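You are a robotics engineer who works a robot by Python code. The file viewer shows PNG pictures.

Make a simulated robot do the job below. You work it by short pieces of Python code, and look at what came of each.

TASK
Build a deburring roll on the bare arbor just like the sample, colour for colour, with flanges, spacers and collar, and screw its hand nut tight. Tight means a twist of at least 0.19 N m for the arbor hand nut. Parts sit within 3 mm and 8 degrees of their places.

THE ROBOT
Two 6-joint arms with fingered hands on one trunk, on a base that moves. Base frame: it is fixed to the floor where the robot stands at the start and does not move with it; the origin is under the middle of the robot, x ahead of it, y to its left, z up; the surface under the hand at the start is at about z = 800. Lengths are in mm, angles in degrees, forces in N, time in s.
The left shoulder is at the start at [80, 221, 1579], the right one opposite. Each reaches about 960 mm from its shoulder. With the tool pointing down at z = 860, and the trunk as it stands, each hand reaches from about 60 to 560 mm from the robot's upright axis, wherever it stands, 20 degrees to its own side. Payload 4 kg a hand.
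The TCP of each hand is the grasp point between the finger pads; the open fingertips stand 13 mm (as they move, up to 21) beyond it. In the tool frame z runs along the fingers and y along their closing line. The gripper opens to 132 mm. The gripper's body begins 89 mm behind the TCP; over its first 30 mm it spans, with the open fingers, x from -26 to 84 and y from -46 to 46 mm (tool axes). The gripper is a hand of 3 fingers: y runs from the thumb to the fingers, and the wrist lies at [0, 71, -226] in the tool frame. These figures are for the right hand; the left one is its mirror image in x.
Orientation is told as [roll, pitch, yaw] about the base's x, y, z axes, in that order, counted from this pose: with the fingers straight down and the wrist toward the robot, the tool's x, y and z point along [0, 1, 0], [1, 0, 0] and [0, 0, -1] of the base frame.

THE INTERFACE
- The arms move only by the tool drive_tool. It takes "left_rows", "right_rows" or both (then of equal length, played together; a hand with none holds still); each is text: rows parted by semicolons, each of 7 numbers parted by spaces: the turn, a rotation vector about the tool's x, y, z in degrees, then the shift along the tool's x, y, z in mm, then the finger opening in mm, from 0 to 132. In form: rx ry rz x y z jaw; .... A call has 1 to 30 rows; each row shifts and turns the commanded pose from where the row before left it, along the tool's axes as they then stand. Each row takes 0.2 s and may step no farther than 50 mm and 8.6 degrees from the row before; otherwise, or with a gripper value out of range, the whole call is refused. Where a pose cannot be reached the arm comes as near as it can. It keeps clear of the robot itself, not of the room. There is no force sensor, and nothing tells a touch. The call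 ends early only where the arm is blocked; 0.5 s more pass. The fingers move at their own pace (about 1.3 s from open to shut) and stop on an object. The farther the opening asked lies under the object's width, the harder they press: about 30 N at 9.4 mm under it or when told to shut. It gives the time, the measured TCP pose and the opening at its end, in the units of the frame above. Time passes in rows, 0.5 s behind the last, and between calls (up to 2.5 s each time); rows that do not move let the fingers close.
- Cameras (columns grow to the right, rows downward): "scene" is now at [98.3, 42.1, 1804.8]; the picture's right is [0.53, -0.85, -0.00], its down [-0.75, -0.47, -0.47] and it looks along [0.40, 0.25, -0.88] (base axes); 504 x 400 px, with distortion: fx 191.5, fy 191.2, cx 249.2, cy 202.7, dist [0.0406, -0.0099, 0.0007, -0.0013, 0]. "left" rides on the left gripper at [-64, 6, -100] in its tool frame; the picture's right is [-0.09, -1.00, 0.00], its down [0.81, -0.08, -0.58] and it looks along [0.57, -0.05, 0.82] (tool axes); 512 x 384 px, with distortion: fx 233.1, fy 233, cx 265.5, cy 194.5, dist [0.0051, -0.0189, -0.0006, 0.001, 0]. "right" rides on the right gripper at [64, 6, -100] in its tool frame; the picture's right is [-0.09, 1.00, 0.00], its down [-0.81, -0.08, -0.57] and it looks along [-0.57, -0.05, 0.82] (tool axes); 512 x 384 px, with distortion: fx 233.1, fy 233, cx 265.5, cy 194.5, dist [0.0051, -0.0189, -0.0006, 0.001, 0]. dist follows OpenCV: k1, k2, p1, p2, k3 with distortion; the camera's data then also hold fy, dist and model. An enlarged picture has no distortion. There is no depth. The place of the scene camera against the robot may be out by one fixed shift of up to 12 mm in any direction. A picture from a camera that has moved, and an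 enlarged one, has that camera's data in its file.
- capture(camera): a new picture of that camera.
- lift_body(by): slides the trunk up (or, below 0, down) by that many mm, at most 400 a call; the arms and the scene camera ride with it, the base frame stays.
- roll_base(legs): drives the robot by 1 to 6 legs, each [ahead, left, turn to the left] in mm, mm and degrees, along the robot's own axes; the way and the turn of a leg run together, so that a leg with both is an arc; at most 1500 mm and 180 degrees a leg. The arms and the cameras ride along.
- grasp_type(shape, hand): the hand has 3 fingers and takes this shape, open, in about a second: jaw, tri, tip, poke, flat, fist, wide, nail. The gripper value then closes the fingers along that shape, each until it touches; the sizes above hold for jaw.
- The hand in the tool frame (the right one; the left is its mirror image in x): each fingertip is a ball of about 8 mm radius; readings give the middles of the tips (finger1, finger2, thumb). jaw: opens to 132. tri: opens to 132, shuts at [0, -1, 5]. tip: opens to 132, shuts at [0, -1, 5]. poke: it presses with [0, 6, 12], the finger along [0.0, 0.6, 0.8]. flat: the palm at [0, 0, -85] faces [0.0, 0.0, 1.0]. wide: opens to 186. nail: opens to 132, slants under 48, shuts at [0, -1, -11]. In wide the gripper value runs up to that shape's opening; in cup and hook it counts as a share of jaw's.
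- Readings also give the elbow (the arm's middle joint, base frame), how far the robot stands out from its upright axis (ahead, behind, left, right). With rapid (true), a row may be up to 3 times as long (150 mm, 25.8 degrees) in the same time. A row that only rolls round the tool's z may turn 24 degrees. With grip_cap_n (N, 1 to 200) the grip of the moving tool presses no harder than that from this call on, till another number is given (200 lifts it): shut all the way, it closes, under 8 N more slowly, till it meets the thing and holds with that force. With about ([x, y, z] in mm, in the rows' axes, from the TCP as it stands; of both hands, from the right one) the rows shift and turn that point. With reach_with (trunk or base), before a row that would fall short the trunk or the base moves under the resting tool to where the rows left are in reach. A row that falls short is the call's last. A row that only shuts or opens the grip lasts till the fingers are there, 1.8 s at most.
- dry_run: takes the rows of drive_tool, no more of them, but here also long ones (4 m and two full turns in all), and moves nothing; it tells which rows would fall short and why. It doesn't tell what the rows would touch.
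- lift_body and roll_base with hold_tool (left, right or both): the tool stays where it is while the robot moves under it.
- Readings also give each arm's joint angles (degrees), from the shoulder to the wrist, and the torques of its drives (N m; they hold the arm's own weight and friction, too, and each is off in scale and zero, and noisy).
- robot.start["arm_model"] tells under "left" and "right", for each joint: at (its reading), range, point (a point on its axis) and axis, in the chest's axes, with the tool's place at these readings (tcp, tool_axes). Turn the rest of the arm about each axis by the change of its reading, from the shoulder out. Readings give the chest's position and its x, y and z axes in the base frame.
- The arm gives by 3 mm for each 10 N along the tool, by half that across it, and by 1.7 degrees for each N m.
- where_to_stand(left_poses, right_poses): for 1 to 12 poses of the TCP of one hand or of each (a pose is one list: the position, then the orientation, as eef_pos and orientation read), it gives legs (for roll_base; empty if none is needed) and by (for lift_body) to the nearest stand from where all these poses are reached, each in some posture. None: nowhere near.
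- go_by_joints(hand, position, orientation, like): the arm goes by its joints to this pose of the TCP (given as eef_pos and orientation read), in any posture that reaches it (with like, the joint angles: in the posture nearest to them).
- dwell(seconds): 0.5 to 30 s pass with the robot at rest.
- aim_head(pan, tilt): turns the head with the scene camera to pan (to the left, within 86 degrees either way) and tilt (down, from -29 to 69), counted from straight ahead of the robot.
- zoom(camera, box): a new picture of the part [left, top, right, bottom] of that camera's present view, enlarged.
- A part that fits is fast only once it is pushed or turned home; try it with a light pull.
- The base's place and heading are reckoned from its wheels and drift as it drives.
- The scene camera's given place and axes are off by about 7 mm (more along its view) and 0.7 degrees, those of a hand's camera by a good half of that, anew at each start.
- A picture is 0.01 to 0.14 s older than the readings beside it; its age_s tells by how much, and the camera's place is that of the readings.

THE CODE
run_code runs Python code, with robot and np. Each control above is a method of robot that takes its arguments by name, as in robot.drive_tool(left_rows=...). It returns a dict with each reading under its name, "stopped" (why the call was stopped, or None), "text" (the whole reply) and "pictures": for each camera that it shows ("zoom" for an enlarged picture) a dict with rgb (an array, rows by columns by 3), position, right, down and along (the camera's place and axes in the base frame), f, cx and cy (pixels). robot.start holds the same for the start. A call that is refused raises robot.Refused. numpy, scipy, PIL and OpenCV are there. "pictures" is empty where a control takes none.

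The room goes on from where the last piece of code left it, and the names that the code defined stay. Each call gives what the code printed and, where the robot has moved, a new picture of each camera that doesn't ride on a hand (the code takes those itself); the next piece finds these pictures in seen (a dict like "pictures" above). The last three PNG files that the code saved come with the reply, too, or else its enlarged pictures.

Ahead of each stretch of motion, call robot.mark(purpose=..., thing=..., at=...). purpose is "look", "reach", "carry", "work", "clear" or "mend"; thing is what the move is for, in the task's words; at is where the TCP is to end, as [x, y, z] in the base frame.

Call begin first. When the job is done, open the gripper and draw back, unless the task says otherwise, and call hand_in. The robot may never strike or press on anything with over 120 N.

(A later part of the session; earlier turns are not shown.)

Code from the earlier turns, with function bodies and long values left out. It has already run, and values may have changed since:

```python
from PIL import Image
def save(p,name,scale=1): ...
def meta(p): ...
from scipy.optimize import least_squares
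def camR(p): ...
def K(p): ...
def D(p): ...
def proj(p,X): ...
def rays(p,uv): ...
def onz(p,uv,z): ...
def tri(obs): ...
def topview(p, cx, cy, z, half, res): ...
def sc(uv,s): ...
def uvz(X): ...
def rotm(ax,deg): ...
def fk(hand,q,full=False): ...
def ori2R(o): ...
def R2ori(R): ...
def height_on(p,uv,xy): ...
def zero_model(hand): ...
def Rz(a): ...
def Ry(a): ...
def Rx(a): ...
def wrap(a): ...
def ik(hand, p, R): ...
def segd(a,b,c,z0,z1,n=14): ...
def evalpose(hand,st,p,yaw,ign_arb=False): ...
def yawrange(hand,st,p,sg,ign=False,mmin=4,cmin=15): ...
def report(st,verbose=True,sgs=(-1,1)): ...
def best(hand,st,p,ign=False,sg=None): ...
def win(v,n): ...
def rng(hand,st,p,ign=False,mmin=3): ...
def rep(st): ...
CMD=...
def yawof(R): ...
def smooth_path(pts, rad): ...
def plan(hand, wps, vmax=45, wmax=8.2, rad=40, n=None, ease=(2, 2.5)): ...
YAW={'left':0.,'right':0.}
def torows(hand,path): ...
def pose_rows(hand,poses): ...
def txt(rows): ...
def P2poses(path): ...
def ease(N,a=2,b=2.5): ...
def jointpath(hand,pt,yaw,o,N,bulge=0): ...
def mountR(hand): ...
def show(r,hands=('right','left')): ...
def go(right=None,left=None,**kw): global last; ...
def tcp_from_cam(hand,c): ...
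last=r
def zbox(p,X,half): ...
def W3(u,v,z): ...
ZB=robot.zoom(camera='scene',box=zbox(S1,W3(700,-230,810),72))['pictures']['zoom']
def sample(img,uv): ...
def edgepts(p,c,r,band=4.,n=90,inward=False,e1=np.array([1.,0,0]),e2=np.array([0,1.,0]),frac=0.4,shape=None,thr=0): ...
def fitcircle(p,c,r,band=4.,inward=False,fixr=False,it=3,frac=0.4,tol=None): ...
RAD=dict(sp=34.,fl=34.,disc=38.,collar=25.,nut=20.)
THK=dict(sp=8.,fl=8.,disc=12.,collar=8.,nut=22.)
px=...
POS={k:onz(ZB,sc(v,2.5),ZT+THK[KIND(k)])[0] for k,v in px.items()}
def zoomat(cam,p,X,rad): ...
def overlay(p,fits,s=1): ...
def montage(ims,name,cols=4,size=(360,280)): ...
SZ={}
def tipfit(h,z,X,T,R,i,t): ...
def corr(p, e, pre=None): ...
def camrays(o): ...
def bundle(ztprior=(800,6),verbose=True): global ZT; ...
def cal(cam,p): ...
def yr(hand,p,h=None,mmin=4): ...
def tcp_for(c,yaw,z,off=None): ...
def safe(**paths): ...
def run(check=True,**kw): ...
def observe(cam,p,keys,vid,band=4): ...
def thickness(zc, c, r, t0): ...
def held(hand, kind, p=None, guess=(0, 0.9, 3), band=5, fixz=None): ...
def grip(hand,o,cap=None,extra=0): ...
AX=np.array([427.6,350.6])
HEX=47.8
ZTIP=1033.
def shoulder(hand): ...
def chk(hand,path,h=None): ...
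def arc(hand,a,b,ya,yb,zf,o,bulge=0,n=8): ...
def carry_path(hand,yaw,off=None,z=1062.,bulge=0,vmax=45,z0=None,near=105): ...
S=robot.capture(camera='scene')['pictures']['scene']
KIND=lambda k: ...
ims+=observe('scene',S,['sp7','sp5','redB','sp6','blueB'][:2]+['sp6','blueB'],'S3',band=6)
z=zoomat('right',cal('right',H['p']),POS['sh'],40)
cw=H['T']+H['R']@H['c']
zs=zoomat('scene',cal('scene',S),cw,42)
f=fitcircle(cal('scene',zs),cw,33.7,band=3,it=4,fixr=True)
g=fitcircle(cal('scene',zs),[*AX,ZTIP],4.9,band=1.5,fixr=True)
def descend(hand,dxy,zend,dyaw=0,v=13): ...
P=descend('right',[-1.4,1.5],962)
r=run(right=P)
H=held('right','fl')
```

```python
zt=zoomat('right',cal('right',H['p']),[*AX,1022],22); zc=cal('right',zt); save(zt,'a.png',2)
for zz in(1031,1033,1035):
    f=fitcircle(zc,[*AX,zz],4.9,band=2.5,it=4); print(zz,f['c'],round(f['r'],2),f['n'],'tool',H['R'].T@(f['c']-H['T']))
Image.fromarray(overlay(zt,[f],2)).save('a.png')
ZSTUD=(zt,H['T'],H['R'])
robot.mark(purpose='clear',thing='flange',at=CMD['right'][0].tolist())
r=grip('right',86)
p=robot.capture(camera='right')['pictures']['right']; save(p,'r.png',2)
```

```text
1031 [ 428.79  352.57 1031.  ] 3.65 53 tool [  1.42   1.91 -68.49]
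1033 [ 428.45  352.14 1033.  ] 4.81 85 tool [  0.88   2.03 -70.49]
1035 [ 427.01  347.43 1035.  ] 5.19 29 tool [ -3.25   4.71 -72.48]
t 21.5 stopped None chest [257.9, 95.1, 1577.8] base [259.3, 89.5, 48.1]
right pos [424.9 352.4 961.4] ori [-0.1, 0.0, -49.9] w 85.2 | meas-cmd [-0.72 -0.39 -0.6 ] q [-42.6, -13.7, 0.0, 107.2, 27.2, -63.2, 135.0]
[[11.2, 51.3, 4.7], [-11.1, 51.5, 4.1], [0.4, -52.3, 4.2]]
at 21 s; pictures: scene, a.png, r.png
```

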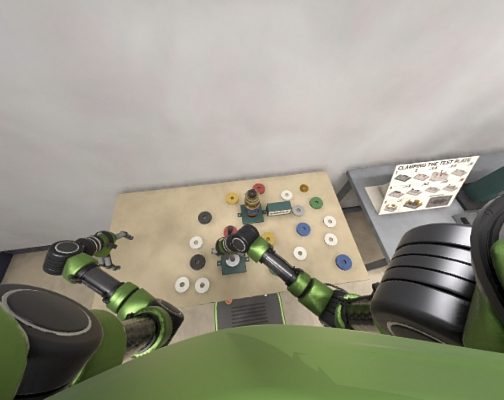

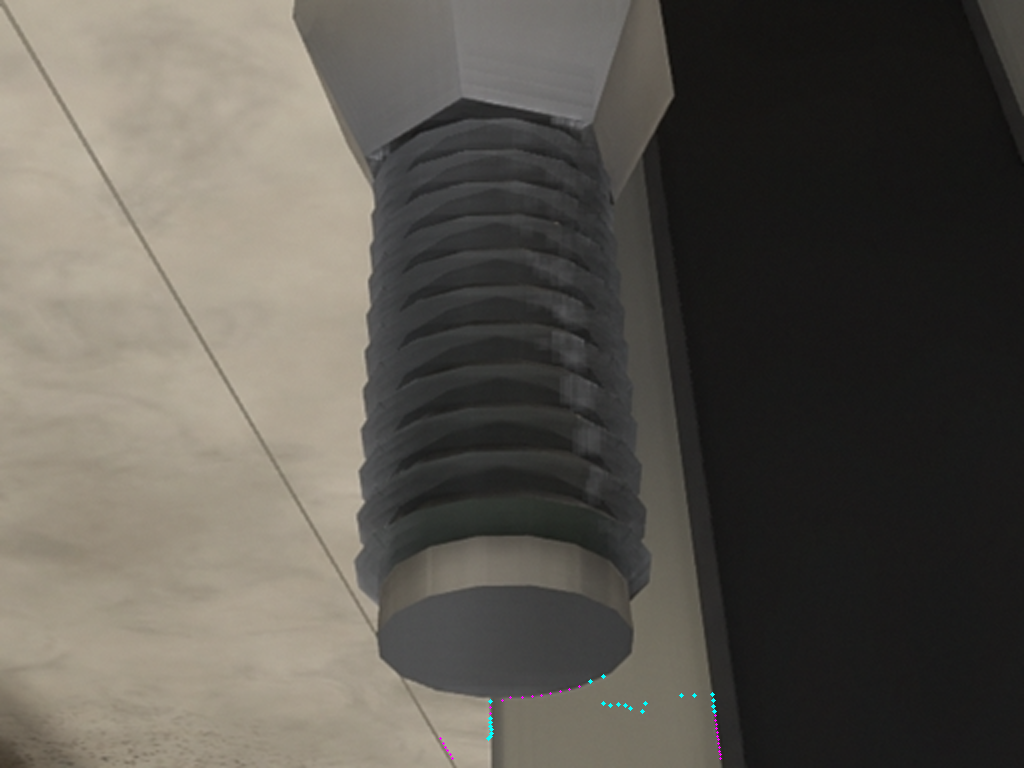

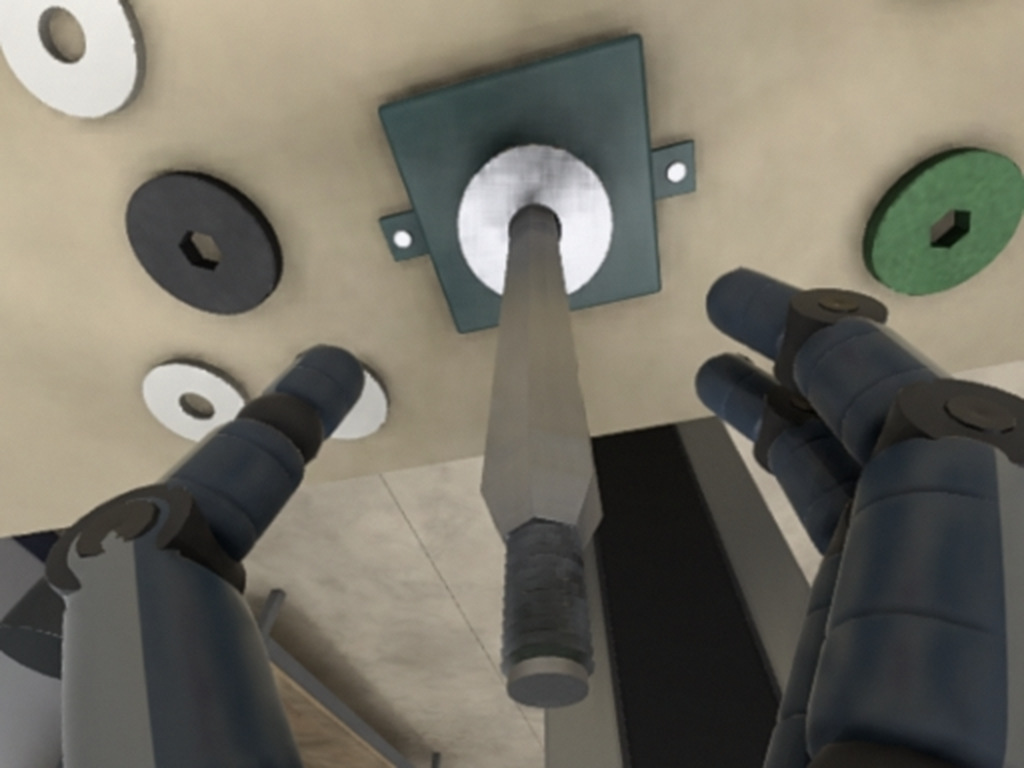

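```python
def hexfit(zc,c,ang=None,af=19.8,R=np.eye(3),frac=0.35):
    # c: centre of the top face (world); angle of a corner, about world z, mod 60
    c=np.array(c,float); best=None
    def hexd(P,x):
        a=np.arctan2(P[:,1]-x[1],P[:,0]-x[0]); rr=np.hypot(P[:,1]-x[1],P[:,0]-x[0]); ph=(a-np.radians(x[2]))%(np.pi/3)-np.pi/6
        return rr*np.cos(ph)-x[3]/2,ph
    E=edgepts(zc,c,10.6,band=3.2,n=180,inward=True,frac=frac)
    for a0 in ([ang] if ang is not None else range(0,60,10)):
        s=least_squares(lambda x:hexd(E,x)[0],[c[0],c[1],a0,af],loss='cauchy',f_scale=0.2)
        if best is None or s.cost<best.cost: best=s
    x=best.x; c[:2]=x[:2]
    E=edgepts(zc,c,x[3]/2,band=1.0,n=240,inward=True,frac=frac,shape=lambda a:1/np.cos((a-np.radians(x[2]))%(np.pi/3)-np.pi/6))
    E=E[np.abs(hexd(E,x)[1])<np.radians(24)]
    x=least_squares(lambda x:hexd(E,x)[0],x,loss='cauchy',f_scale=0.12).x; e=hexd(E,x)[0]; g=np.abs(e)<0.3
    return dict(c=np.r_[x[:2],c[2]],ang=x[2]%60,af=x[3],n=int(g.sum()),rms=float(np.sqrt(np.mean(e[g]**2))),uv=E[g,3:],bad=E[~g,3:])
S=robot.capture(camera='scene')['pictures']['scene']
SZ['blueB']=zoomat('scene',cal('scene',S),POS['blueB'],50)
POS['redB']=onz(cal('scene',ZB),sc(px['redB'],2.5),811.3)[0]
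ANG={}; ims=[]
for k in ['redA','greenA','blueA','blueB','yellowB','redB','greenB','yellowA']:
    f=hexfit(cal('scene',SZ[k]),POS[k]); ANG[k]=f['ang']; print(k,(f['c']-POS[k])[:2],'ang',round(f['ang'],1),'af',round(f['af'],2),f['n'],round(f['rms'],2))
    if k=='redB': POS[k]=f['c']
    im=overlay(SZ[k],[f],3); u=(proj(cal('scene',SZ[k]),f['c'])[0]*3).astype(int); ims.append(im[u[1]-160:u[1]+160,u[0]-200:u[0]+200])
montage(ims,'m.png',4,(375,300))
def yr(hand,p,h=None,mmin=4,cmin=56):
    ys=np.arange(-200,20,2.) if hand=='right' else np.arange(60,290,2.)
    c=chk(hand,[np.r_[p,y,0] for y in ys],h); ok=(c[:,-1]>=mmin)&(c[:,-2]>=cmin); out=[]
    for y,o in zip(ys,ok):
        if o:
            if out and y-out[-1][1]<=2: out[-1][1]=int(y)
            else: out.append([int(y),int(y)])
    return out
for k in ['sp4','sp5','sp7','redA']: print(k,yr('left',[*POS[k][:2],813]),yr('left',[*POS[k][:2],880]))
for k in ['sp1','greenA','blueA','blueB','yellowB','sp6','nut']: print(k,yr('right',[*POS[k][:2],813]),yr('right',[*POS[k][:2],880]))
```

```text
redA [0.28 0.19] ang 0.1 af 19.77 188 0.08
greenA [0.27 0.42] ang 1.3 af 19.83 192 0.08
blueA [0.26 0.35] ang 26.1 af 19.75 192 0.05
blueB [0.09 0.16] ang 29.5 af 19.81 192 0.06
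yellowB [0.53 0.56] ang 23.3 af 19.75 192 0.05
redB [ 0.41 -0.45] ang 16.9 af 19.72 191 0.08
greenB [0.47 0.16] ang 48.8 af 19.72 189 0.07
yellowA [0.33 0.64] ang 20.6 af 19.69 192 0.07
sp4 [[60, 114], [206, 218], [224, 288]] [[88, 104], [206, 218], [226, 288]]
sp5 [[60, 160], [280, 288]] [[284, 288]]
sp7 [[60, 224], [236, 288]] [[94, 224], [238, 288]]
redA [[72, 198], [210, 288]] [[60, 196], [212, 288]]
sp1 [[-200, -156], [-100, 18]] [[-200, -162], [-74, -20]]
greenA [[-200, -116], [-108, 18]] [[-200, -118], [-108, 18]]
blueA [[-200, -158], [-146, 18]] [[-200, -160], [-144, -14]]
blueB [[-200, -198], [-188, 18]] [[-200, -200], [-186, -60]]
yellowB [[-200, -124], [-112, 18]] [[-200, -126], [-112, 14]]
sp6 [[-200, -180], [-168, 18]] [[-200, -182], [-168, -36]]
nut [[-200, -164], [8, 18]] [[-200, -166]]
at 21 s; pictures: m.png
```

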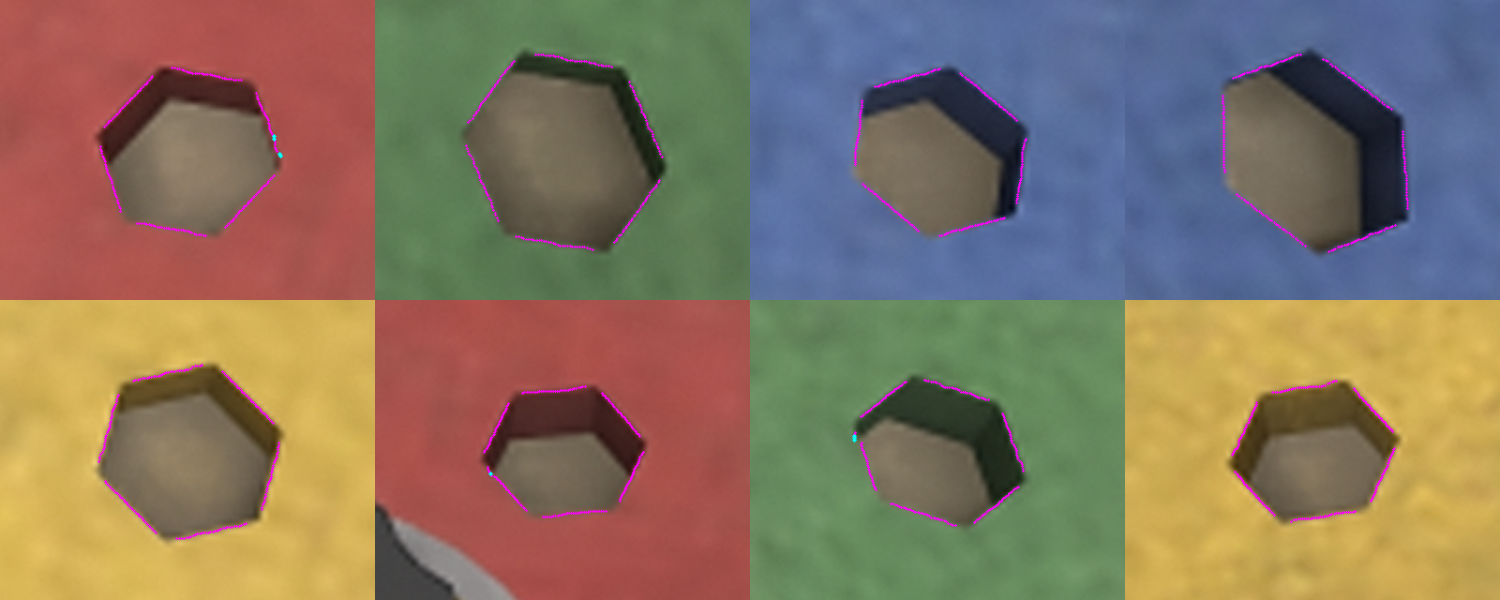

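```python
def probe(hand,wps):
    P=np.array([np.r_[w,88] for w in wps]); t=robot.dry_run(**{hand+'_rows':txt(pose_rows(hand,P2poses(P)))})['text'].split('\n')[0]
    c=chk(hand,P); print(hand,np.round(P[-1,:4]),'col',c[:,-2].round(0),'mg',c[:,-1].round(0),t[:150])
for k,ys in(('sp4',(110,130,150,170,190,210)),('sp5',(140,160,180,200,230))):
    for y in ys: probe('left',[(260,600,900,170),(*POS[k][:2],850,y),(*POS[k][:2],813,y)])
for k,ys in(('sp1',(-70,-90,-110,-130)),('nut',(-20,-60,-100,-140))):
    for y in ys: probe('right',[(428,352,1060,-50),(680,220,950,-70),(*POS[k][:2],850,y),(*POS[k][:2],813,y)])
```

```text
left [251. 387. 813. 110.] col [139.  55.  61.] mg [29. 16. 21.] every row is in reach
left [251. 387. 813. 130.] col [139.  39.  45.] mg [29. 24. 29.] left hand would fall short: row 2, 3 (row 2: the arm would meet the robot's body; short by 49.0 mm and 9.0 degrees; another posture of the arm reaches
left [251. 387. 813. 150.] col [139.  24.  31.] mg [29. 34. 37.] left hand would fall short: row 2, 3 (row 2: the arm would meet the robot's body; short by 70.0 mm and 6.0 degrees; no clear posture reaches the last 
left [251. 387. 813. 170.] col [139.  16.  23.] mg [29. 31. 34.] left hand would fall short: row 2, 3 (row 2: the arm would meet the robot's body; short by 89.0 mm and 0.0 degrees; no clear posture reaches the last 
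left [251. 387. 813. 190.] col [139.  26.  31.] mg [29. 28. 31.] left hand would fall short: row 2, 3 (row 2: the arm would meet the robot's body; short by 104.0 mm and 9.0 degrees; no clear posture reaches the last
left [251. 387. 813. 210.] col [139.  70.  72.] mg [29. 26. 29.] left hand would fall short: row 2, 3 (row 2: the arm would meet the robot's body; short by 116.0 mm and 21.0 degrees; another posture of the arm reach
left [192. 462. 813. 140.] col [139.  55.  70.] mg [29. 15. 20.] every row is in reach
left [192. 462. 813. 160.] col [139.  44.  57.] mg [29. 24. 29.] every row is in reach
left [192. 462. 813. 180.] col [139.  34.  45.] mg [29. 35. 40.] left hand would fall short: row 2, 3 (row 2: the arm would meet the robot's body; short by 24.0 mm and 1.0 degrees; no clear posture reaches the last 
left [192. 462. 813. 200.] col [139.  21.  32.] mg [29. 35. 38.] left hand would fall short: row 2, 3 (row 2: the arm would meet the robot's body; short by 45.0 mm and 9.0 degrees; no clear posture reaches the last 
left [192. 462. 813. 230.] col [139.   0.   0.] mg [29. 31. 34.] left hand would fall short: row 2, 3 (row 2: the arm would meet the robot's body; short by 66.0 mm and 25.0 degrees; no clear posture reaches the last
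right [680. 117. 813. -70.] col [152.  97.  73.  89.] mg [26. 33. 33. 38.] every row is in reach
right [680. 117. 813. -90.] col [152.  97.  51.  68.] mg [26. 33. 44. 47.] every row is in reach
right [ 680.  117.  813. -110.] col [152.  97.  33.  49.] mg [26. 33. 41. 44.] every row is in reach
right [ 680.  117.  813. -130.] col [152.  97.  32.  43.] mg [26. 33. 39. 41.] right hand would fall short: row 3, 4 (row 3: the arm would meet the robot's body; short by 53.0 mm and 22.0 degrees; another posture of the arm reach
right [588.  54. 813. -20.] col [152.  97.  26.  43.] mg [26. 33.  9. 15.] every row is in reach
right [588.  54. 813. -60.] col [152.  97.  24.  35.] mg [26. 33. 23. 27.] right hand would fall short: row 3, 4 (row 3: the arm would meet the robot's body; short by 111.0 mm and 5.0 degrees; no clear posture reaches the las
right [ 588.   54.  813. -100.] col [152.  97.  16.  27.] mg [26. 33. 29. 32.] right hand would fall short: row 3, 4 (row 3: the arm would meet the robot's body; short by 149.0 mm and 21.0 degrees; no clear posture reaches the la
right [ 588.   54.  813. -140.] col [152.  97.   0.   0.] mg [26. 33. 24. 27.] right hand would fall short: row 3, 4 (row 3: the arm would meet the robot's body; short by 152.0 mm and 50.0 degrees; no clear posture reaches the la
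at 21 s; pictures: scene
```

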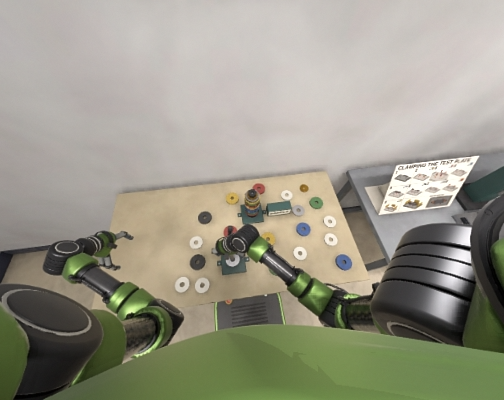

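```python
def reach_wps(hand,k,yaw,z,o,bulge=0,leave=True,zh=None,off=None,ztop=1056.):
    p=CMD[hand][0].copy(); o0=CMD[hand][2]; y0=YAW[hand]; t=tcp_for(POS[k],yaw,z,off); wps=[]; zh=zh or z+70; L=np.linalg.norm(t[:2]-p[:2])
    if leave: wps.append((p[0],p[1],ztop+22,y0,o0)); zs=ztop; s0=min(95/L,0.7)
    else: zs=p[2]; s0=0
    def zf(s,q):
        k_=np.clip((s-s0)/(1-s0),0,1); return zh+(zs-zh)*np.cos(k_*np.pi/2)
    wps+=arc(hand,p,t,y0,yaw,zf,lambda s:o0+(o-o0)*min(1,2*s),bulge)+[(*t,yaw,o)]
    return wps,t
def clear_of(hand,P,tall):
    # least gap from the hand's outline points to upright things
    sx=1 if hand=='right' else -1; out={}
    for nm,(c,r,zt) in tall.items():
        g=[]
        for w in P:
            R=ori2R([0,0,w[3]]); a=min(max(w[4],70),132)/2
            pts=[(x,s*(a+16),5,10) for x in(-12,12) for s in(1,-1)]+[(x,s*(a+28),-40,12) for x in(-16,16) for s in(1,-1)]+[(sx*70,6,-100,22),(-sx*55,0,-140,18),(0,0,-120,45),(0,40,-190,45),(0,71,-226,55)]
            for x,y,z,rr in pts:
                X=w[:3]+R@[x,y,z]; g.append(np.hypot(max(np.linalg.norm(X[:2]-c)-r,0),max(X[2]-zt,0))-rr)
        out[nm]=round(min(g))
    return out
TALL={'arbor':(AX,11,1033),'sample':(W3(797,-208,0)[:2],38,1012),'samplenut':(W3(797,-208,0)[:2],22,1043)}
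for i,v in enumerate((-315,-345,-375,-405)): TALL['sign%d'%i]=(W3(793,v,0)[:2],30,866)
wr,tr=reach_wps('right','sp1',-80,811.9,86,bulge=15); wl,tl=reach_wps('left','redA',142,813.3,96,leave=False)
Pr=plan('right',wr,ease=(2.5,4.5)); Pl=plan('left',wl,ease=(4,4.5),n=len(Pr))
print(chk('right',Pr).round(0)[::2]); print(chk('left',Pl).round(0)[::2]); print(clear_of('right',Pr,TALL),clear_of('left',Pl,TALL)); print(safe(right=Pr,left=Pl))
```

```text
[[ 426.  353.  970.  -50.  -43.  -13.  108.   27.  -64.  136.  153.   36.]
 [ 426.  353. 1036.  -50.  -43.  -12.  118.   25.  -74.  141.  153.   29.]
 [ 483.  346. 1058.  -54.  -32.  -12.  122.   28.  -80.  137.  145.   25.]
 [ 561.  316. 1053.  -60.  -16.  -14.  123.   32.  -84.  129.  130.   24.]
 [ 623.  266. 1026.  -66.   -1.  -17.  120.   36.  -85.  118.  107.   27.]
 [ 661.  209.  977.  -72.   14.  -20.  115.   39.  -83.  106.   79.   32.]
 [ 677.  151.  918.  -77.   27.  -22.  106.   40.  -81.   92.   56.   34.]
 [ 680.  118.  854.  -80.   35.  -20.   94.   42.  -76.   81.   60.   39.]
 [ 680.  117.  817.  -80.   36.  -18.   85.   43.  -71.   77.   77.   44.]]
[[ 150.  686. 1001.  208.   51.   -3.  103.   38.  -86.  111.  173.   29.]
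 [ 190.  685. 1000.  202.   45.   -2.  102.   38.  -86.  110.  175.   29.]
 [ 263.  675.  991.  191.   34.   -2.  100.   38.  -85.  110.  179.   30.]
 [ 337.  649.  975.  180.   23.   -1.   97.   38.  -83.  108.  183.   32.]
 [ 403.  611.  954.  169.   12.   -0.   92.   38.  -80.  106.  186.   35.]
 [ 459.  561.  928.  158.    2.    1.   87.   39.  -76.  103.  190.   39.]
 [ 506.  503.  900.  148.   -9.    2.   80.   40.  -72.  100.  194.   43.]
 [ 529.  466.  853.  142.  -15.    5.   68.   42.  -66.   94.  207.   48.]
 [ 529.  465.  818.  142.  -15.    8.   58.   45.  -60.   88.  223.   38.]]
{'arbor': 12, 'sample': 101, 'samplenut': 107, 'sign0': 148, 'sign1': 148, 'sign2': 150, 'sign3': 153} {'arbor': 69, 'sample': 42, 'samplenut': 58, 'sign0': 134, 'sign1': 161, 'sign2': 190, 'sign3': 219}
right rows 18 min margin 24.1 nan 0
left rows 18 min margin 28.7 nan 0
True
at 21 s; pictures: scene
```

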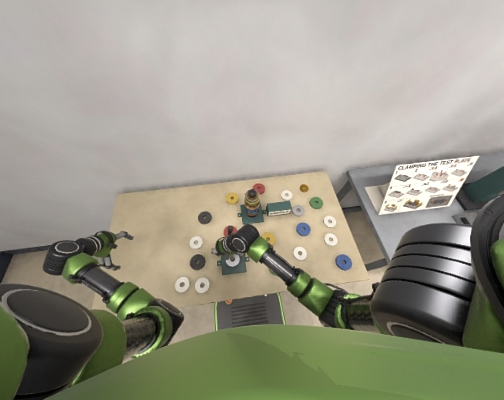

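```python
wr,tr=reach_wps('right','sp1',-80,811.9,86,bulge=15,ztop=1064)
Pr=plan('right',wr,ease=(2.5,4.5)); Pl=plan('left',wl,ease=(4,4.5),n=len(Pr)); print(clear_of('right',Pr,TALL))
robot.mark(purpose='reach',thing='red disc',at=tl.tolist())
r=run(right=Pr,left=Pl)
def held(hand,kind,p=None,guess=None,band=5):
    p=p or robot.capture(camera=hand)['pictures'][hand]; T,R=tcp_from_cam(hand,p); r0=RAD[kind]-0.25
    guess=guess if guess is not None else (0,1.2,12.8-THK[kind])
    c=T+R@np.array(guess,float); z=zoomat(hand,cal(hand,p),c,r0+12); zc=cal(hand,z)
    f=fitcircle(zc,c,r0,band=band,it=4); d=rays(zc,f['uv'])@R; o=R.T@(zc['position']-T)
    def res(x):
        n=np.array([x[3],x[4],1.]); X=o+d*(((x[:3]-o)@n)/(d@n))[:,None]; return np.r_[(np.linalg.norm(X-x[:3],axis=1)-r0)/0.15,x[3:]/0.05]
    s=least_squares(res,[*(R.T@(f['c']-T)),0,0],loss='soft_l1'); x=s.x; out=dict(c=x[:3],tilt=x[3:],z=z,zc=zc,T=T,R=R,p=p); fs=[f]; extra=''
    if kind=='disc':
        g=hexfit(zc,T+R@x[:3]); fs.append(g); out['rel']=(g['ang']-yawof(R))%60; out['ch']=R.T@(g['c']-T); extra='hex rel %.1f af %.2f n %d centre %s'%(out['rel'],g['af'],g['n'],out['ch'])
    print(hand,'held',kind,'centre(tool)',x[:3],'tilt',np.degrees(x[3:]),'n',f['n'],extra,'| tcp-cmd',T-CMD[hand][0])
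    out['im']=overlay(z,fs); return out
HL=held('left','disc'); HR=held('right','sp'); montage([HL['p']['rgb'],HR['p']['rgb'],HL['im'],HR['im']],'m.png',2,(640,480))
```

```text
{'arbor': 13, 'sample': 101, 'samplenut': 108, 'sign0': 150, 'sign1': 150, 'sign2': 151, 'sign3': 153}
right rows 18 min margin 23.2 nan 0
left rows 18 min margin 28.7 nan 0
t 25.6 stopped None chest [259.3, 94.6, 1578.7] base [259.2, 89.5, 48.1]
right pos [679.5 117.1 813.8] ori [-0.2, -0.4, -80.0] w 84.8 | meas-cmd [-0.63 -0.38  1.9 ] q [37.2, -17.8, 0.0, 84.5, 42.2, -71.8, 75.5]
left pos [529.  465.7 812.6] ori [0.1, -0.1, 142.3] w 96.1 | meas-cmd [-0.46  0.52 -0.7 ] q [-15.7, 8.1, 0.0, 58.1, 44.6, -59.5, 88.5]
left held disc centre(tool) [0.74 0.56 3.57] tilt [-0.09  0.04] n 80 hex rel 37.9 af 19.83 n 192 centre [1.42 0.54 3.58] | tcp-cmd [-0.3   0.31  0.81]
right held sp centre(tool) [-0.81  0.36  6.12] tilt [-0.12 -0.13] n 82  | tcp-cmd [ 1.2  -0.21  1.55]
at 26 s; pictures: scene, m.png
```

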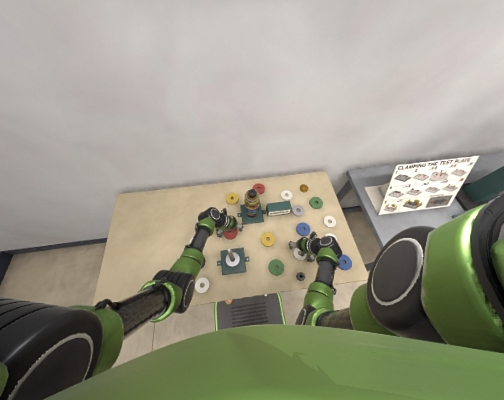

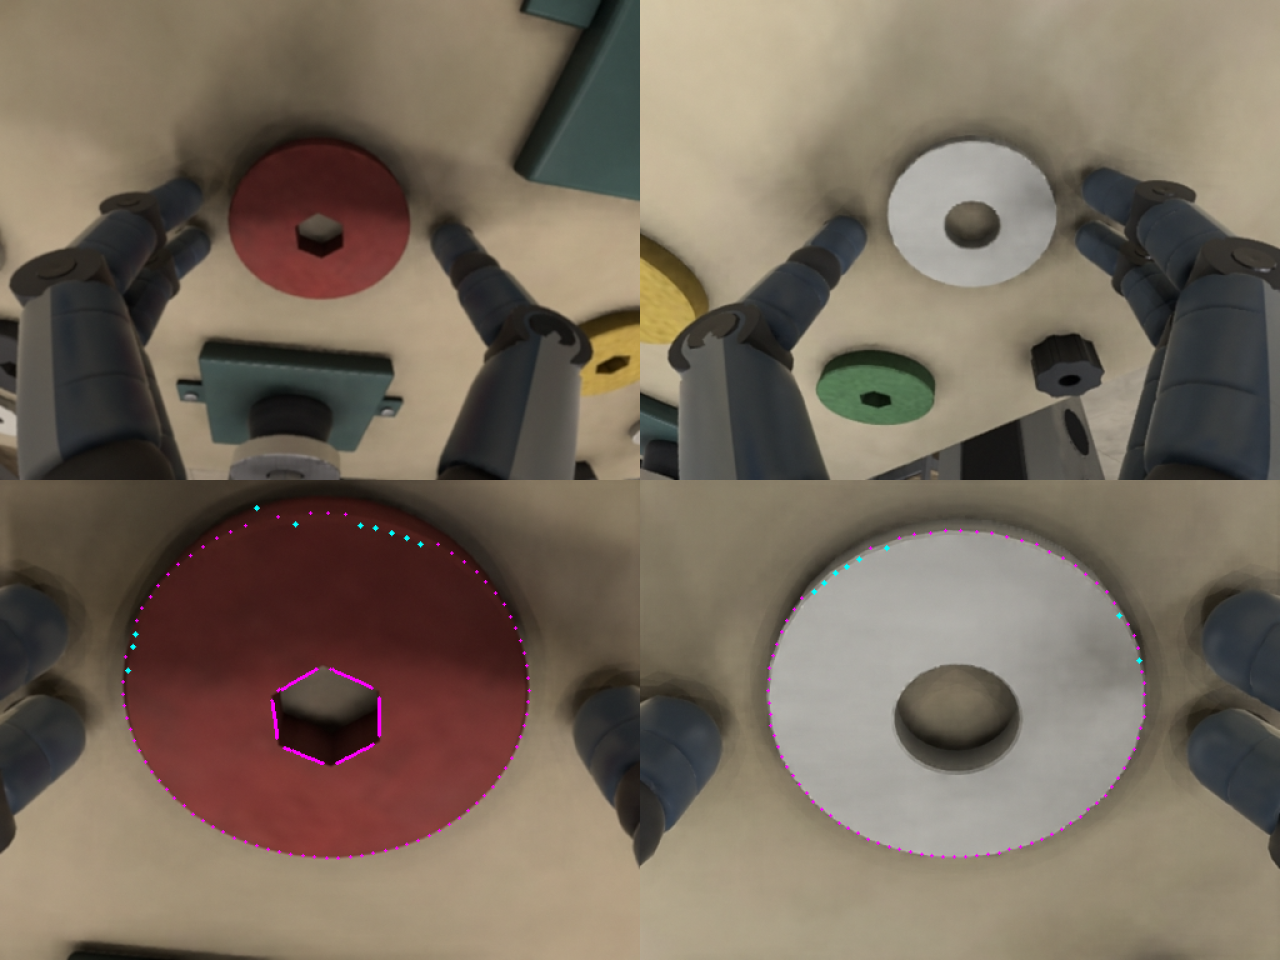

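```python
r=grip('left',0,14)
HL=held('left','disc')
def place_yaw(rel,near): return near+((HEX-rel-near+30)%60-30)
y=place_yaw(HL['rel'],130); print(y)
P,t=carry_path('left',y,off=np.r_[HL['ch'][:2],0]+[0,0.6,0],near=105)
print(chk('left',P).round(0)); print(clear_of('left',P,TALL),safe(left=P))
```

```text
t 26.6 stopped None chest [259.4, 94.5, 1578.6] base [259.2, 89.5, 48.1]
left pos [530.1 466.6 815.4] ori [0.1, -0.2, 142.2] w 73.5 | meas-cmd [0.64 1.42 2.1 ] q [-15.7, 8.1, 0.0, 58.2, 44.3, -59.6, 88.8]
[[-11.4, 45.8, 5.2], [11.7, 46.4, 4.4], [-0.1, -44.5, 4.4]]
left held disc centre(tool) [1.5  1.62 3.97] tilt [-0.04 -0.22] n 68 hex rel 37.9 af 19.81 n 192 centre [2.19 1.63 3.97] | tcp-cmd [0.37 0.86 1.23]
129.86940639173673
[[ 529.  465.  819.  142.  -15.    8.   58.   45.  -60.   88.  223.   38.]
 [ 529.  465.  835.  142.  -15.    7.   63.   43.  -63.   91.  215.   43.]
 [ 529.  464.  862.  142.  -15.    5.   71.   42.  -67.   95.  203.   48.]
 [ 527.  461.  899.  142.  -15.    2.   80.   40.  -72.   99.  190.   43.]
 [ 523.  454.  942.  141.  -16.    0.   90.   39.  -78.  104.  180.   37.]
 [ 518.  447.  985.  140.  -16.   -1.   98.   38.  -84.  109.  173.   31.]
 [ 512.  438. 1026.  140.  -17.   -2.  106.   38.  -90.  113.  169.   25.]
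 [ 499.  419. 1060.  138.  -18.   -4.  114.   38.  -94.  116.  160.   21.]
 [ 472.  388. 1062.  134.  -21.   -9.  120.   38.  -95.  116.  141.   20.]
 [ 450.  366. 1062.  132.  -22.  -13.  123.   39.  -95.  115.  132.   20.]
 [ 435.  354. 1062.  130.  -23.  -16.  125.   39.  -95.  114.  130.   20.]
 [ 431.  350. 1062.  130.  -23.  -17.  126.   39.  -95.  114.  130.   20.]]
left rows 12 min margin 19.5 nan 0
{'arbor': 35, 'sample': 51, 'samplenut': 67, 'sign0': 146, 'sign1': 174, 'sign2': 202, 'sign3': 231} True
at 27 s; pictures: scene, 152_zoom.png
```

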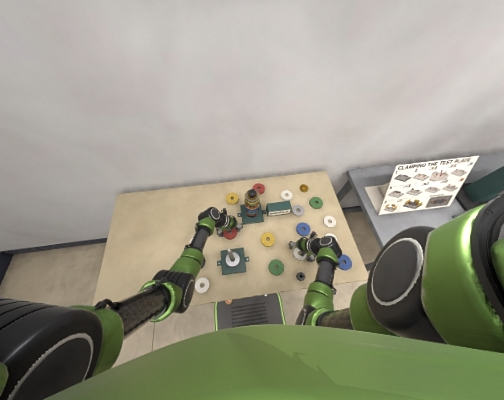

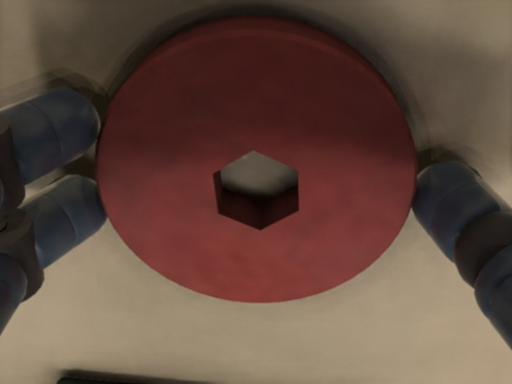

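```python
robot.mark(purpose='carry',thing='red disc',at=[*t[:2],962])
r=run(left=P,check=False)
def stackfit(hand,H,ztop,r0):
    # the top part of the stack gives the arbor's axis in this hand's camera
    X=np.array([*AX,ztop]); z=zoomat(hand,cal(hand,H['p']),X,r0+10); f=fitcircle(cal(hand,z),X,r0-0.25,band=3,it=4,fixr=True)
    print('stack top by hand cam',f['c'],'n',f['n'],'tool',H['R'].T@(f['c']-H['T'])); return f,overlay(z,[f])
def scenefit(H,kind,show_=True):
    S=robot.capture(camera='scene')['pictures']['scene']; cw=H['T']+H['R']@H.get('ch',H['c'])
    zs=zoomat('scene',cal('scene',S),cw,RAD[kind]+8); zc=cal('scene',zs)
    f=fitcircle(zc,cw,RAD[kind]-0.25,band=3,it=4,fixr=True); g=fitcircle(zc,[*AX,ZTIP],4.9,band=1.5,fixr=True)
    print('hand cam: part',cw,'| scene: part',f['c'][:2],f['n'],'stud',g['c'][:2],g['n']); return f,g,overlay(zs,[f,g])
HL=held('left','disc'); f,im1=stackfit('left',HL,850,34); a,b,im2=scenefit(HL,'disc')
montage([HL['p']['rgb'],HL['im'],im1,im2],'m.png',2,(640,480))
```

```text
t 29.8 stopped None chest [259.4, 94.2, 1578.5] base [259.3, 89.5, 48.1]
left pos [ 431.4  352.2 1062.4] ori [-0.1, 0.1, 129.9] w 68.2 | meas-cmd [0.69 1.91 0.4 ] q [-24.4, -17.1, 0.0, 126.7, 38.4, -95.0, 114.5]
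left held disc centre(tool) [0.55 1.49 3.18] tilt [ 0.77 -0.17] n 43 hex rel 37.7 af 19.76 n 187 centre [1.75 1.93 3.18] | tcp-cmd [0.4  0.51 0.45]
stack top by hand cam [426.65 349.8  850.  ] n 46 tool [  4.27   2.35 212.44]
hand cam: part [ 428.54  351.16 1059.27] | scene: part [430.08 352.85] 46 stud [427.97 351.03] 40
at 30 s; pictures: scene, m.png
```

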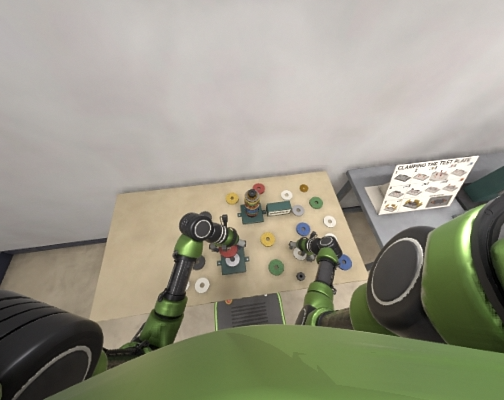

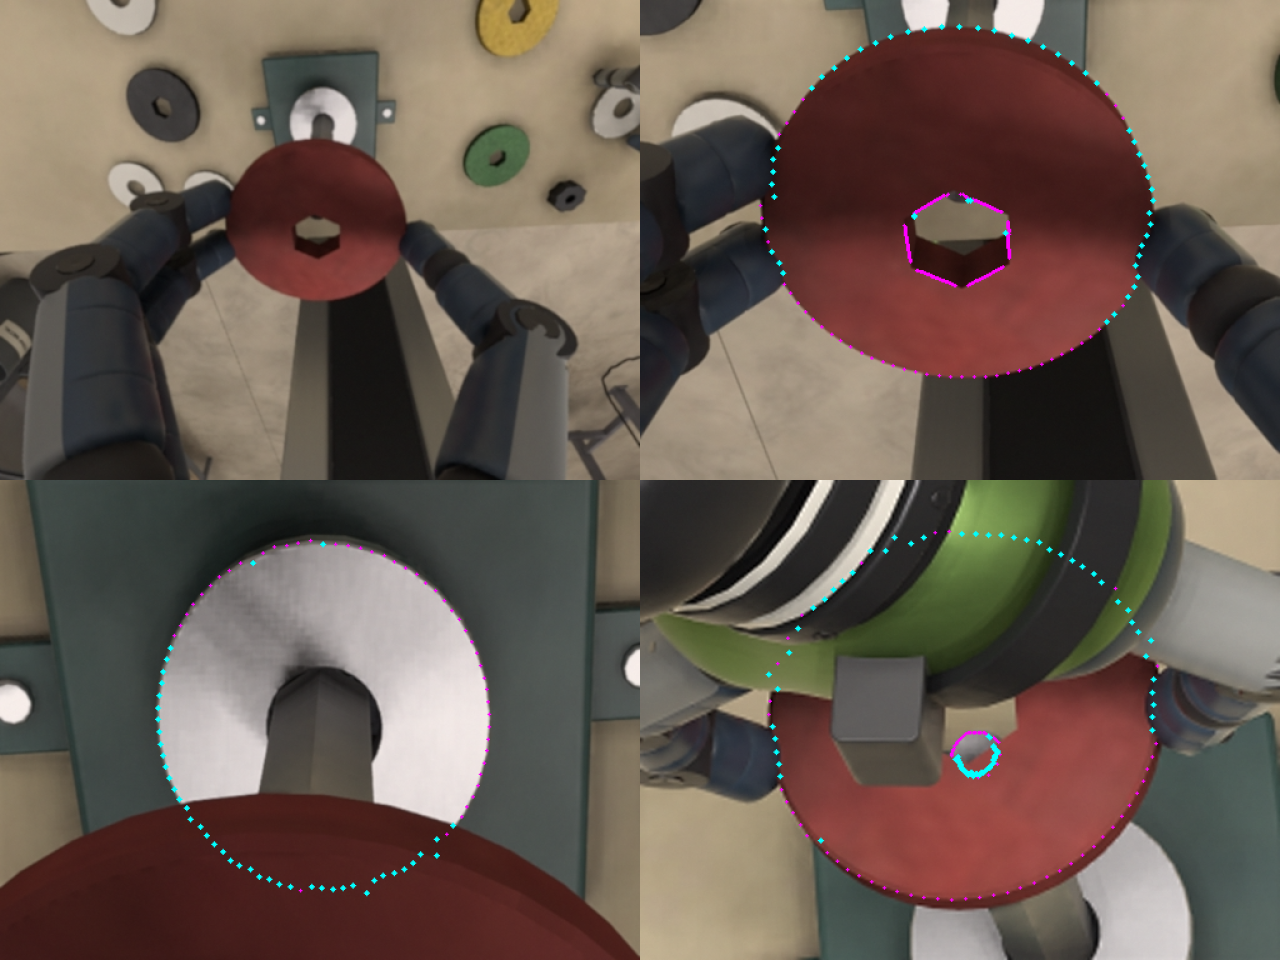

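```python
P=descend('left',[-2.1,-1.9],962)
r=run(left=P); print(r['left_joint torques'])
HL=held('left','disc'); save(HL['p'],'l.png',2)
print(CMD['left'][0],YAW['left'])
```

```text
left rows 11 min margin 20.2 nan 0
t 32.8 stopped None chest [259.5, 94.3, 1578.5] base [259.3, 89.5, 48.1]
left pos [429.8 350.1 962.9] ori [-0.1, 0.1, 129.9] w 68.1 | meas-cmd [1.19 1.71 0.9 ] q [-24.6, -19.0, 0.0, 111.5, 38.7, -81.5, 104.1]
[-0.31, 1.58, 0.72, 6.54, 0.41, -0.16, 0.12]
left held disc centre(tool) [0.68 1.62 3.66] tilt [ 1.05 -0.43] n 39 hex rel 39.3 af 24.30 n 98 centre [0.23 1.24 3.66] | tcp-cmd [0.8  0.23 0.74]
[428.61 348.39 962.  ] 129.86940639173673
at 33 s; pictures: scene, l.png
```

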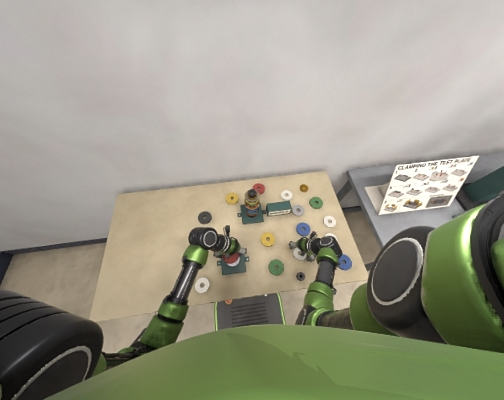

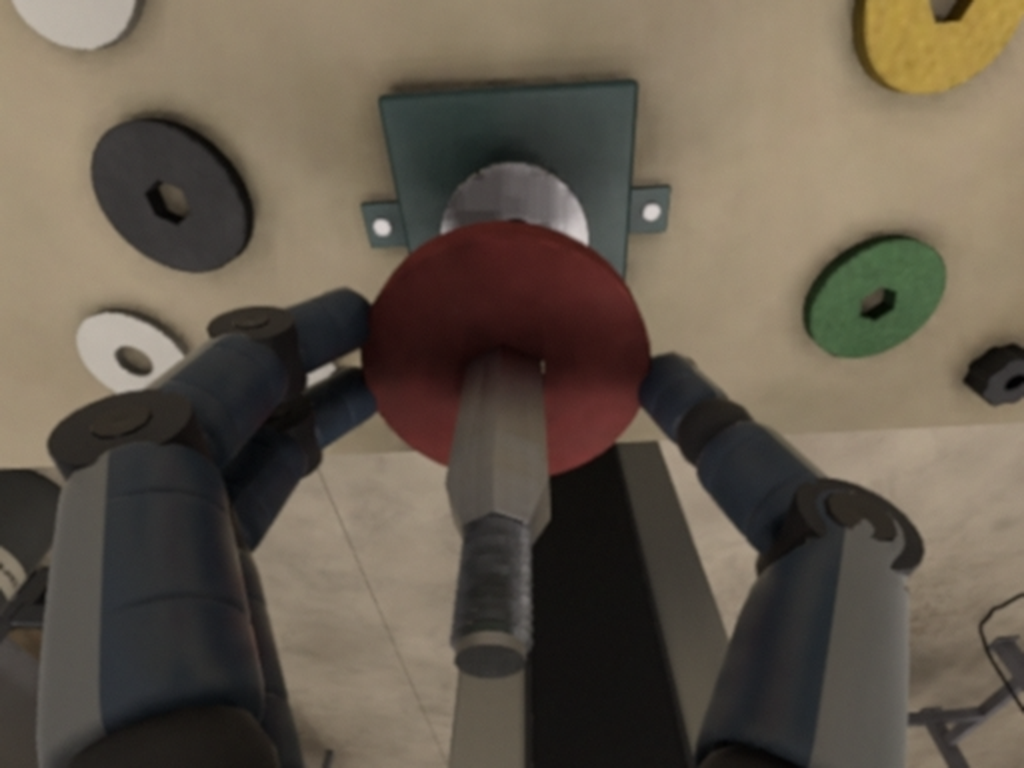

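```python
def grips(cap=None,**o):
    kw={} if cap is None else dict(grip_cap_n=cap)
    r=go(**{h:[(CMD[h][0],CMD[h][1],v)] for h,v in o.items()},**kw); show(r,tuple(o)); return r
robot.mark(purpose='reach',thing='spacer',at=CMD['right'][0].tolist())
r=grips(12,left=90,right=0); print(r['right_fingertips'])
HR=held('right','sp'); p=robot.capture(camera='left')['pictures']['left']
montage([p['rgb'],HR['im']],'m.png',2,(700,525))
```

```text
t 34.2 stopped None chest [259.0, 93.8, 1579.5] base [259.2, 89.5, 48.1]
left pos [427.9 349.3 963.7] ori [-0.1, 0.1, 129.9] w 90.8 | meas-cmd [-0.71  0.91  1.7 ] q [-24.6, -19.0, 0.0, 111.4, 38.7, -81.5, 104.0]
right pos [679.7 115.  813.2] ori [0.0, -0.3, -79.9] w 59.5 | meas-cmd [-0.43 -2.48  1.3 ] q [37.3, -17.8, 0.0, 84.6, 42.2, -71.9, 75.4]
[[11.7, 38.8, 5.7], [-12.2, 39.2, 4.8], [0.6, -37.9, 2.8]]
right held sp centre(tool) [-1.15  1.35  6.23] tilt [-0.06 -0.19] n 66  | tcp-cmd [-0.32 -0.43  1.13]
at 34 s; pictures: scene, m.png
```

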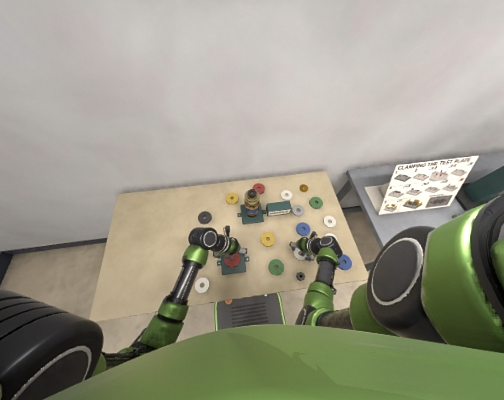

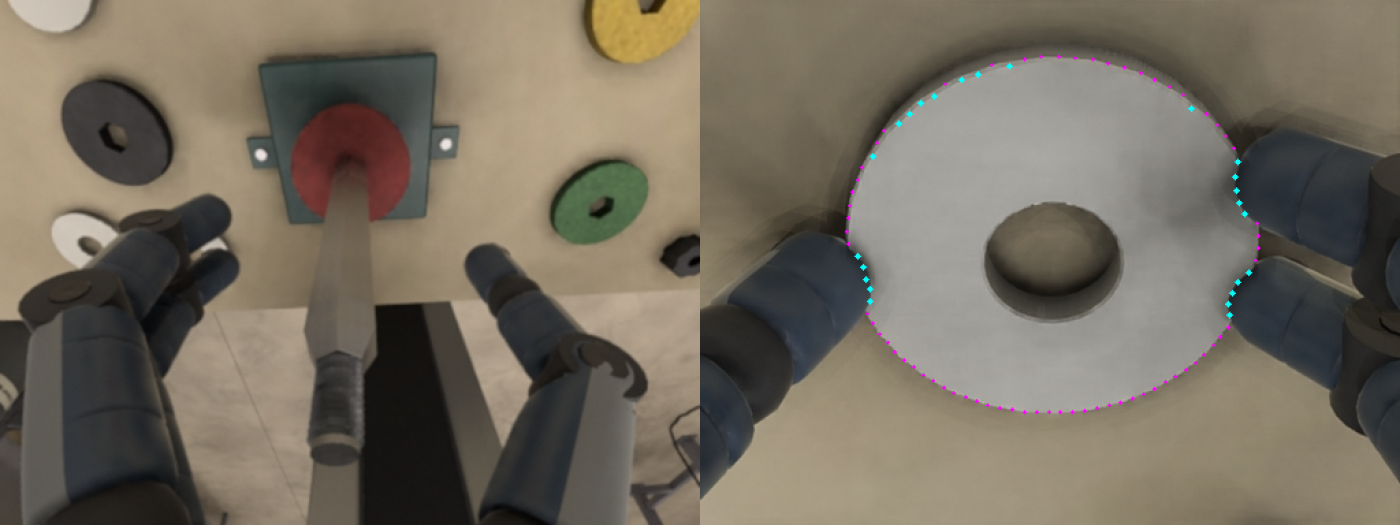

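```python
GOFF=np.array([0,1.2,0])
wl,tl=reach_wps('left','sp7',146,811.5,86,ztop=1064); Pl=plan('left',wl,ease=(2.5,4.5))
p=CMD['right'][0]; n=len(Pl); k=6
Pr=np.vstack([np.tile(np.r_[p,YAW['right'],0],(n-k,1)),plan('right',[(p[0],p[1],p[2]+45,YAW['right'],0)],n=k,ease=(3,2))])
print(clear_of('left',Pl,TALL))
robot.mark(purpose='carry',thing='spacer',at=[*AX,962])
r=run(left=Pl,right=Pr); print(r['right_fingertips'])
HR=held('right','sp'); HL=held('left','sp'); montage([HL['im'],HR['im']],'m.png',2,(700,525))
```

```text
{'arbor': 13, 'sample': 167, 'samplenut': 175, 'sign0': 275, 'sign1': 292, 'sign2': 311, 'sign3': 331}
right rows 15 min margin 39.1 nan 0
left rows 15 min margin 13.4 nan 0
t 38.5 stopped None chest [259.0, 94.1, 1577.9] base [259.3, 89.5, 48.1]
right pos [679.5 117.7 855.5] ori [-0.4, 0.0, -80.0] w 50.7 | meas-cmd [-0.63  0.22 -1.4 ] q [37.2, -20.7, 0.0, 94.6, 41.2, -77.3, 80.3]
left pos [371.7 566.3 814.8] ori [0.1, -0.4, 146.1] w 86.0 | meas-cmd [-0.05  1.69  3.3 ] q [12.9, 1.1, 0.0, 66.7, 40.8, -76.2, 71.8]
[[12.1, 32.1, 4.8], [-11.8, 32.0, 5.1], [0.4, -34.7, 4.5]]
right held sp centre(tool) [-0.23 -4.23 10.9 ] tilt [-0.86  1.34] n 32  | tcp-cmd [-0.61  0.37  0.66]
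left held sp centre(tool) [1.22 1.18 7.17] tilt [ 0.27 -0.54] n 84  | tcp-cmd [0.23 0.67 3.25]
at 39 s; pictures: scene, m.png
```

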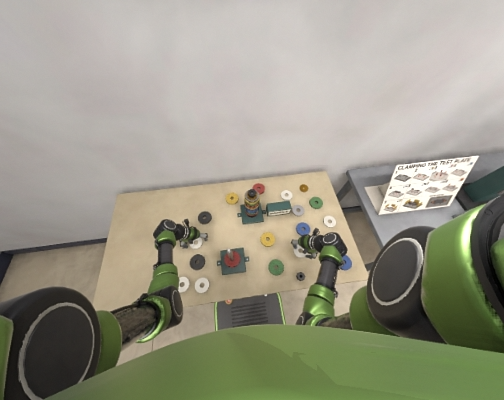

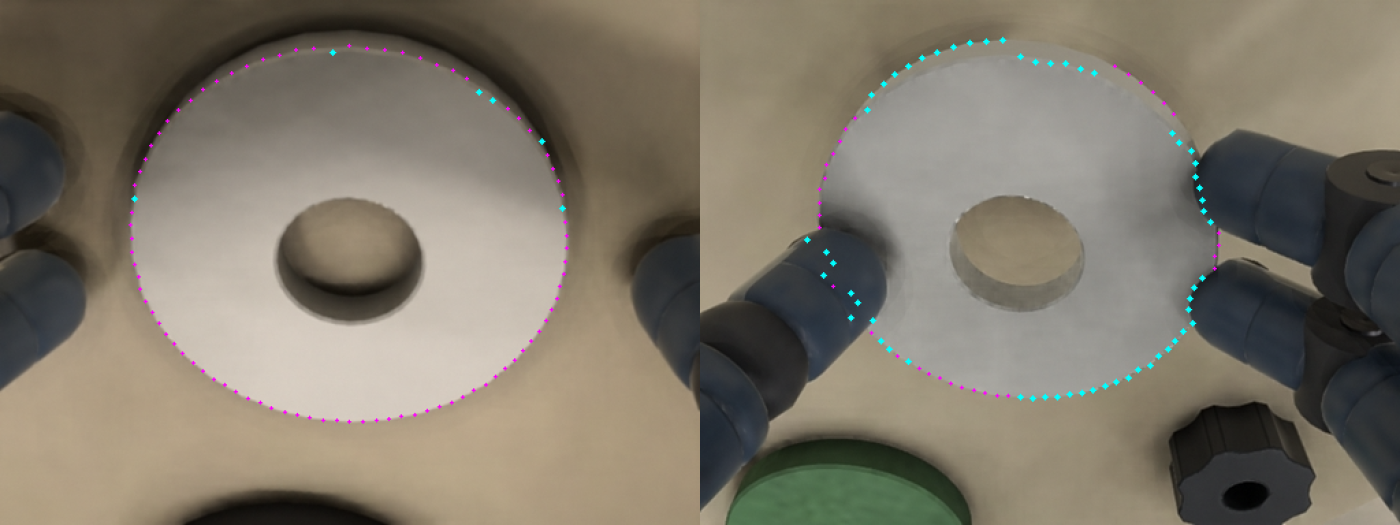

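```python
p0=robot.capture(camera='right')['pictures']['right']
p=CMD['right'][0]
robot.mark(purpose='mend',thing='spacer',at=[p[0],p[1],818])
r=run(right=plan('right',[(p[0],p[1],818.5,YAW['right'],0)],n=4,ease=(1,2)),check=False); print(r['right_fingertips'])
p1=robot.capture(camera='right')['pictures']['right']
z0=zoomat('right',cal('right',p1),CMD['right'][0]-[0,0,8],55)
montage([p0['rgb'],p1['rgb'],z0['rgb']],'m.png',2,(700,525))
```

```text
t 39.9 stopped None chest [258.5, 94.0, 1578.0] base [259.3, 89.5, 48.1]
right pos [680.7 118.3 820.2] ori [-0.2, 0.2, -80.0] w 50.7 | meas-cmd [0.57 0.82 1.7 ] q [37.5, -18.2, 0.0, 85.8, 42.5, -72.8, 75.7]
[[12.1, 32.1, 4.8], [-11.8, 32.0, 5.1], [0.4, -34.7, 4.5]]
at 40 s; pictures: scene, m.png
```

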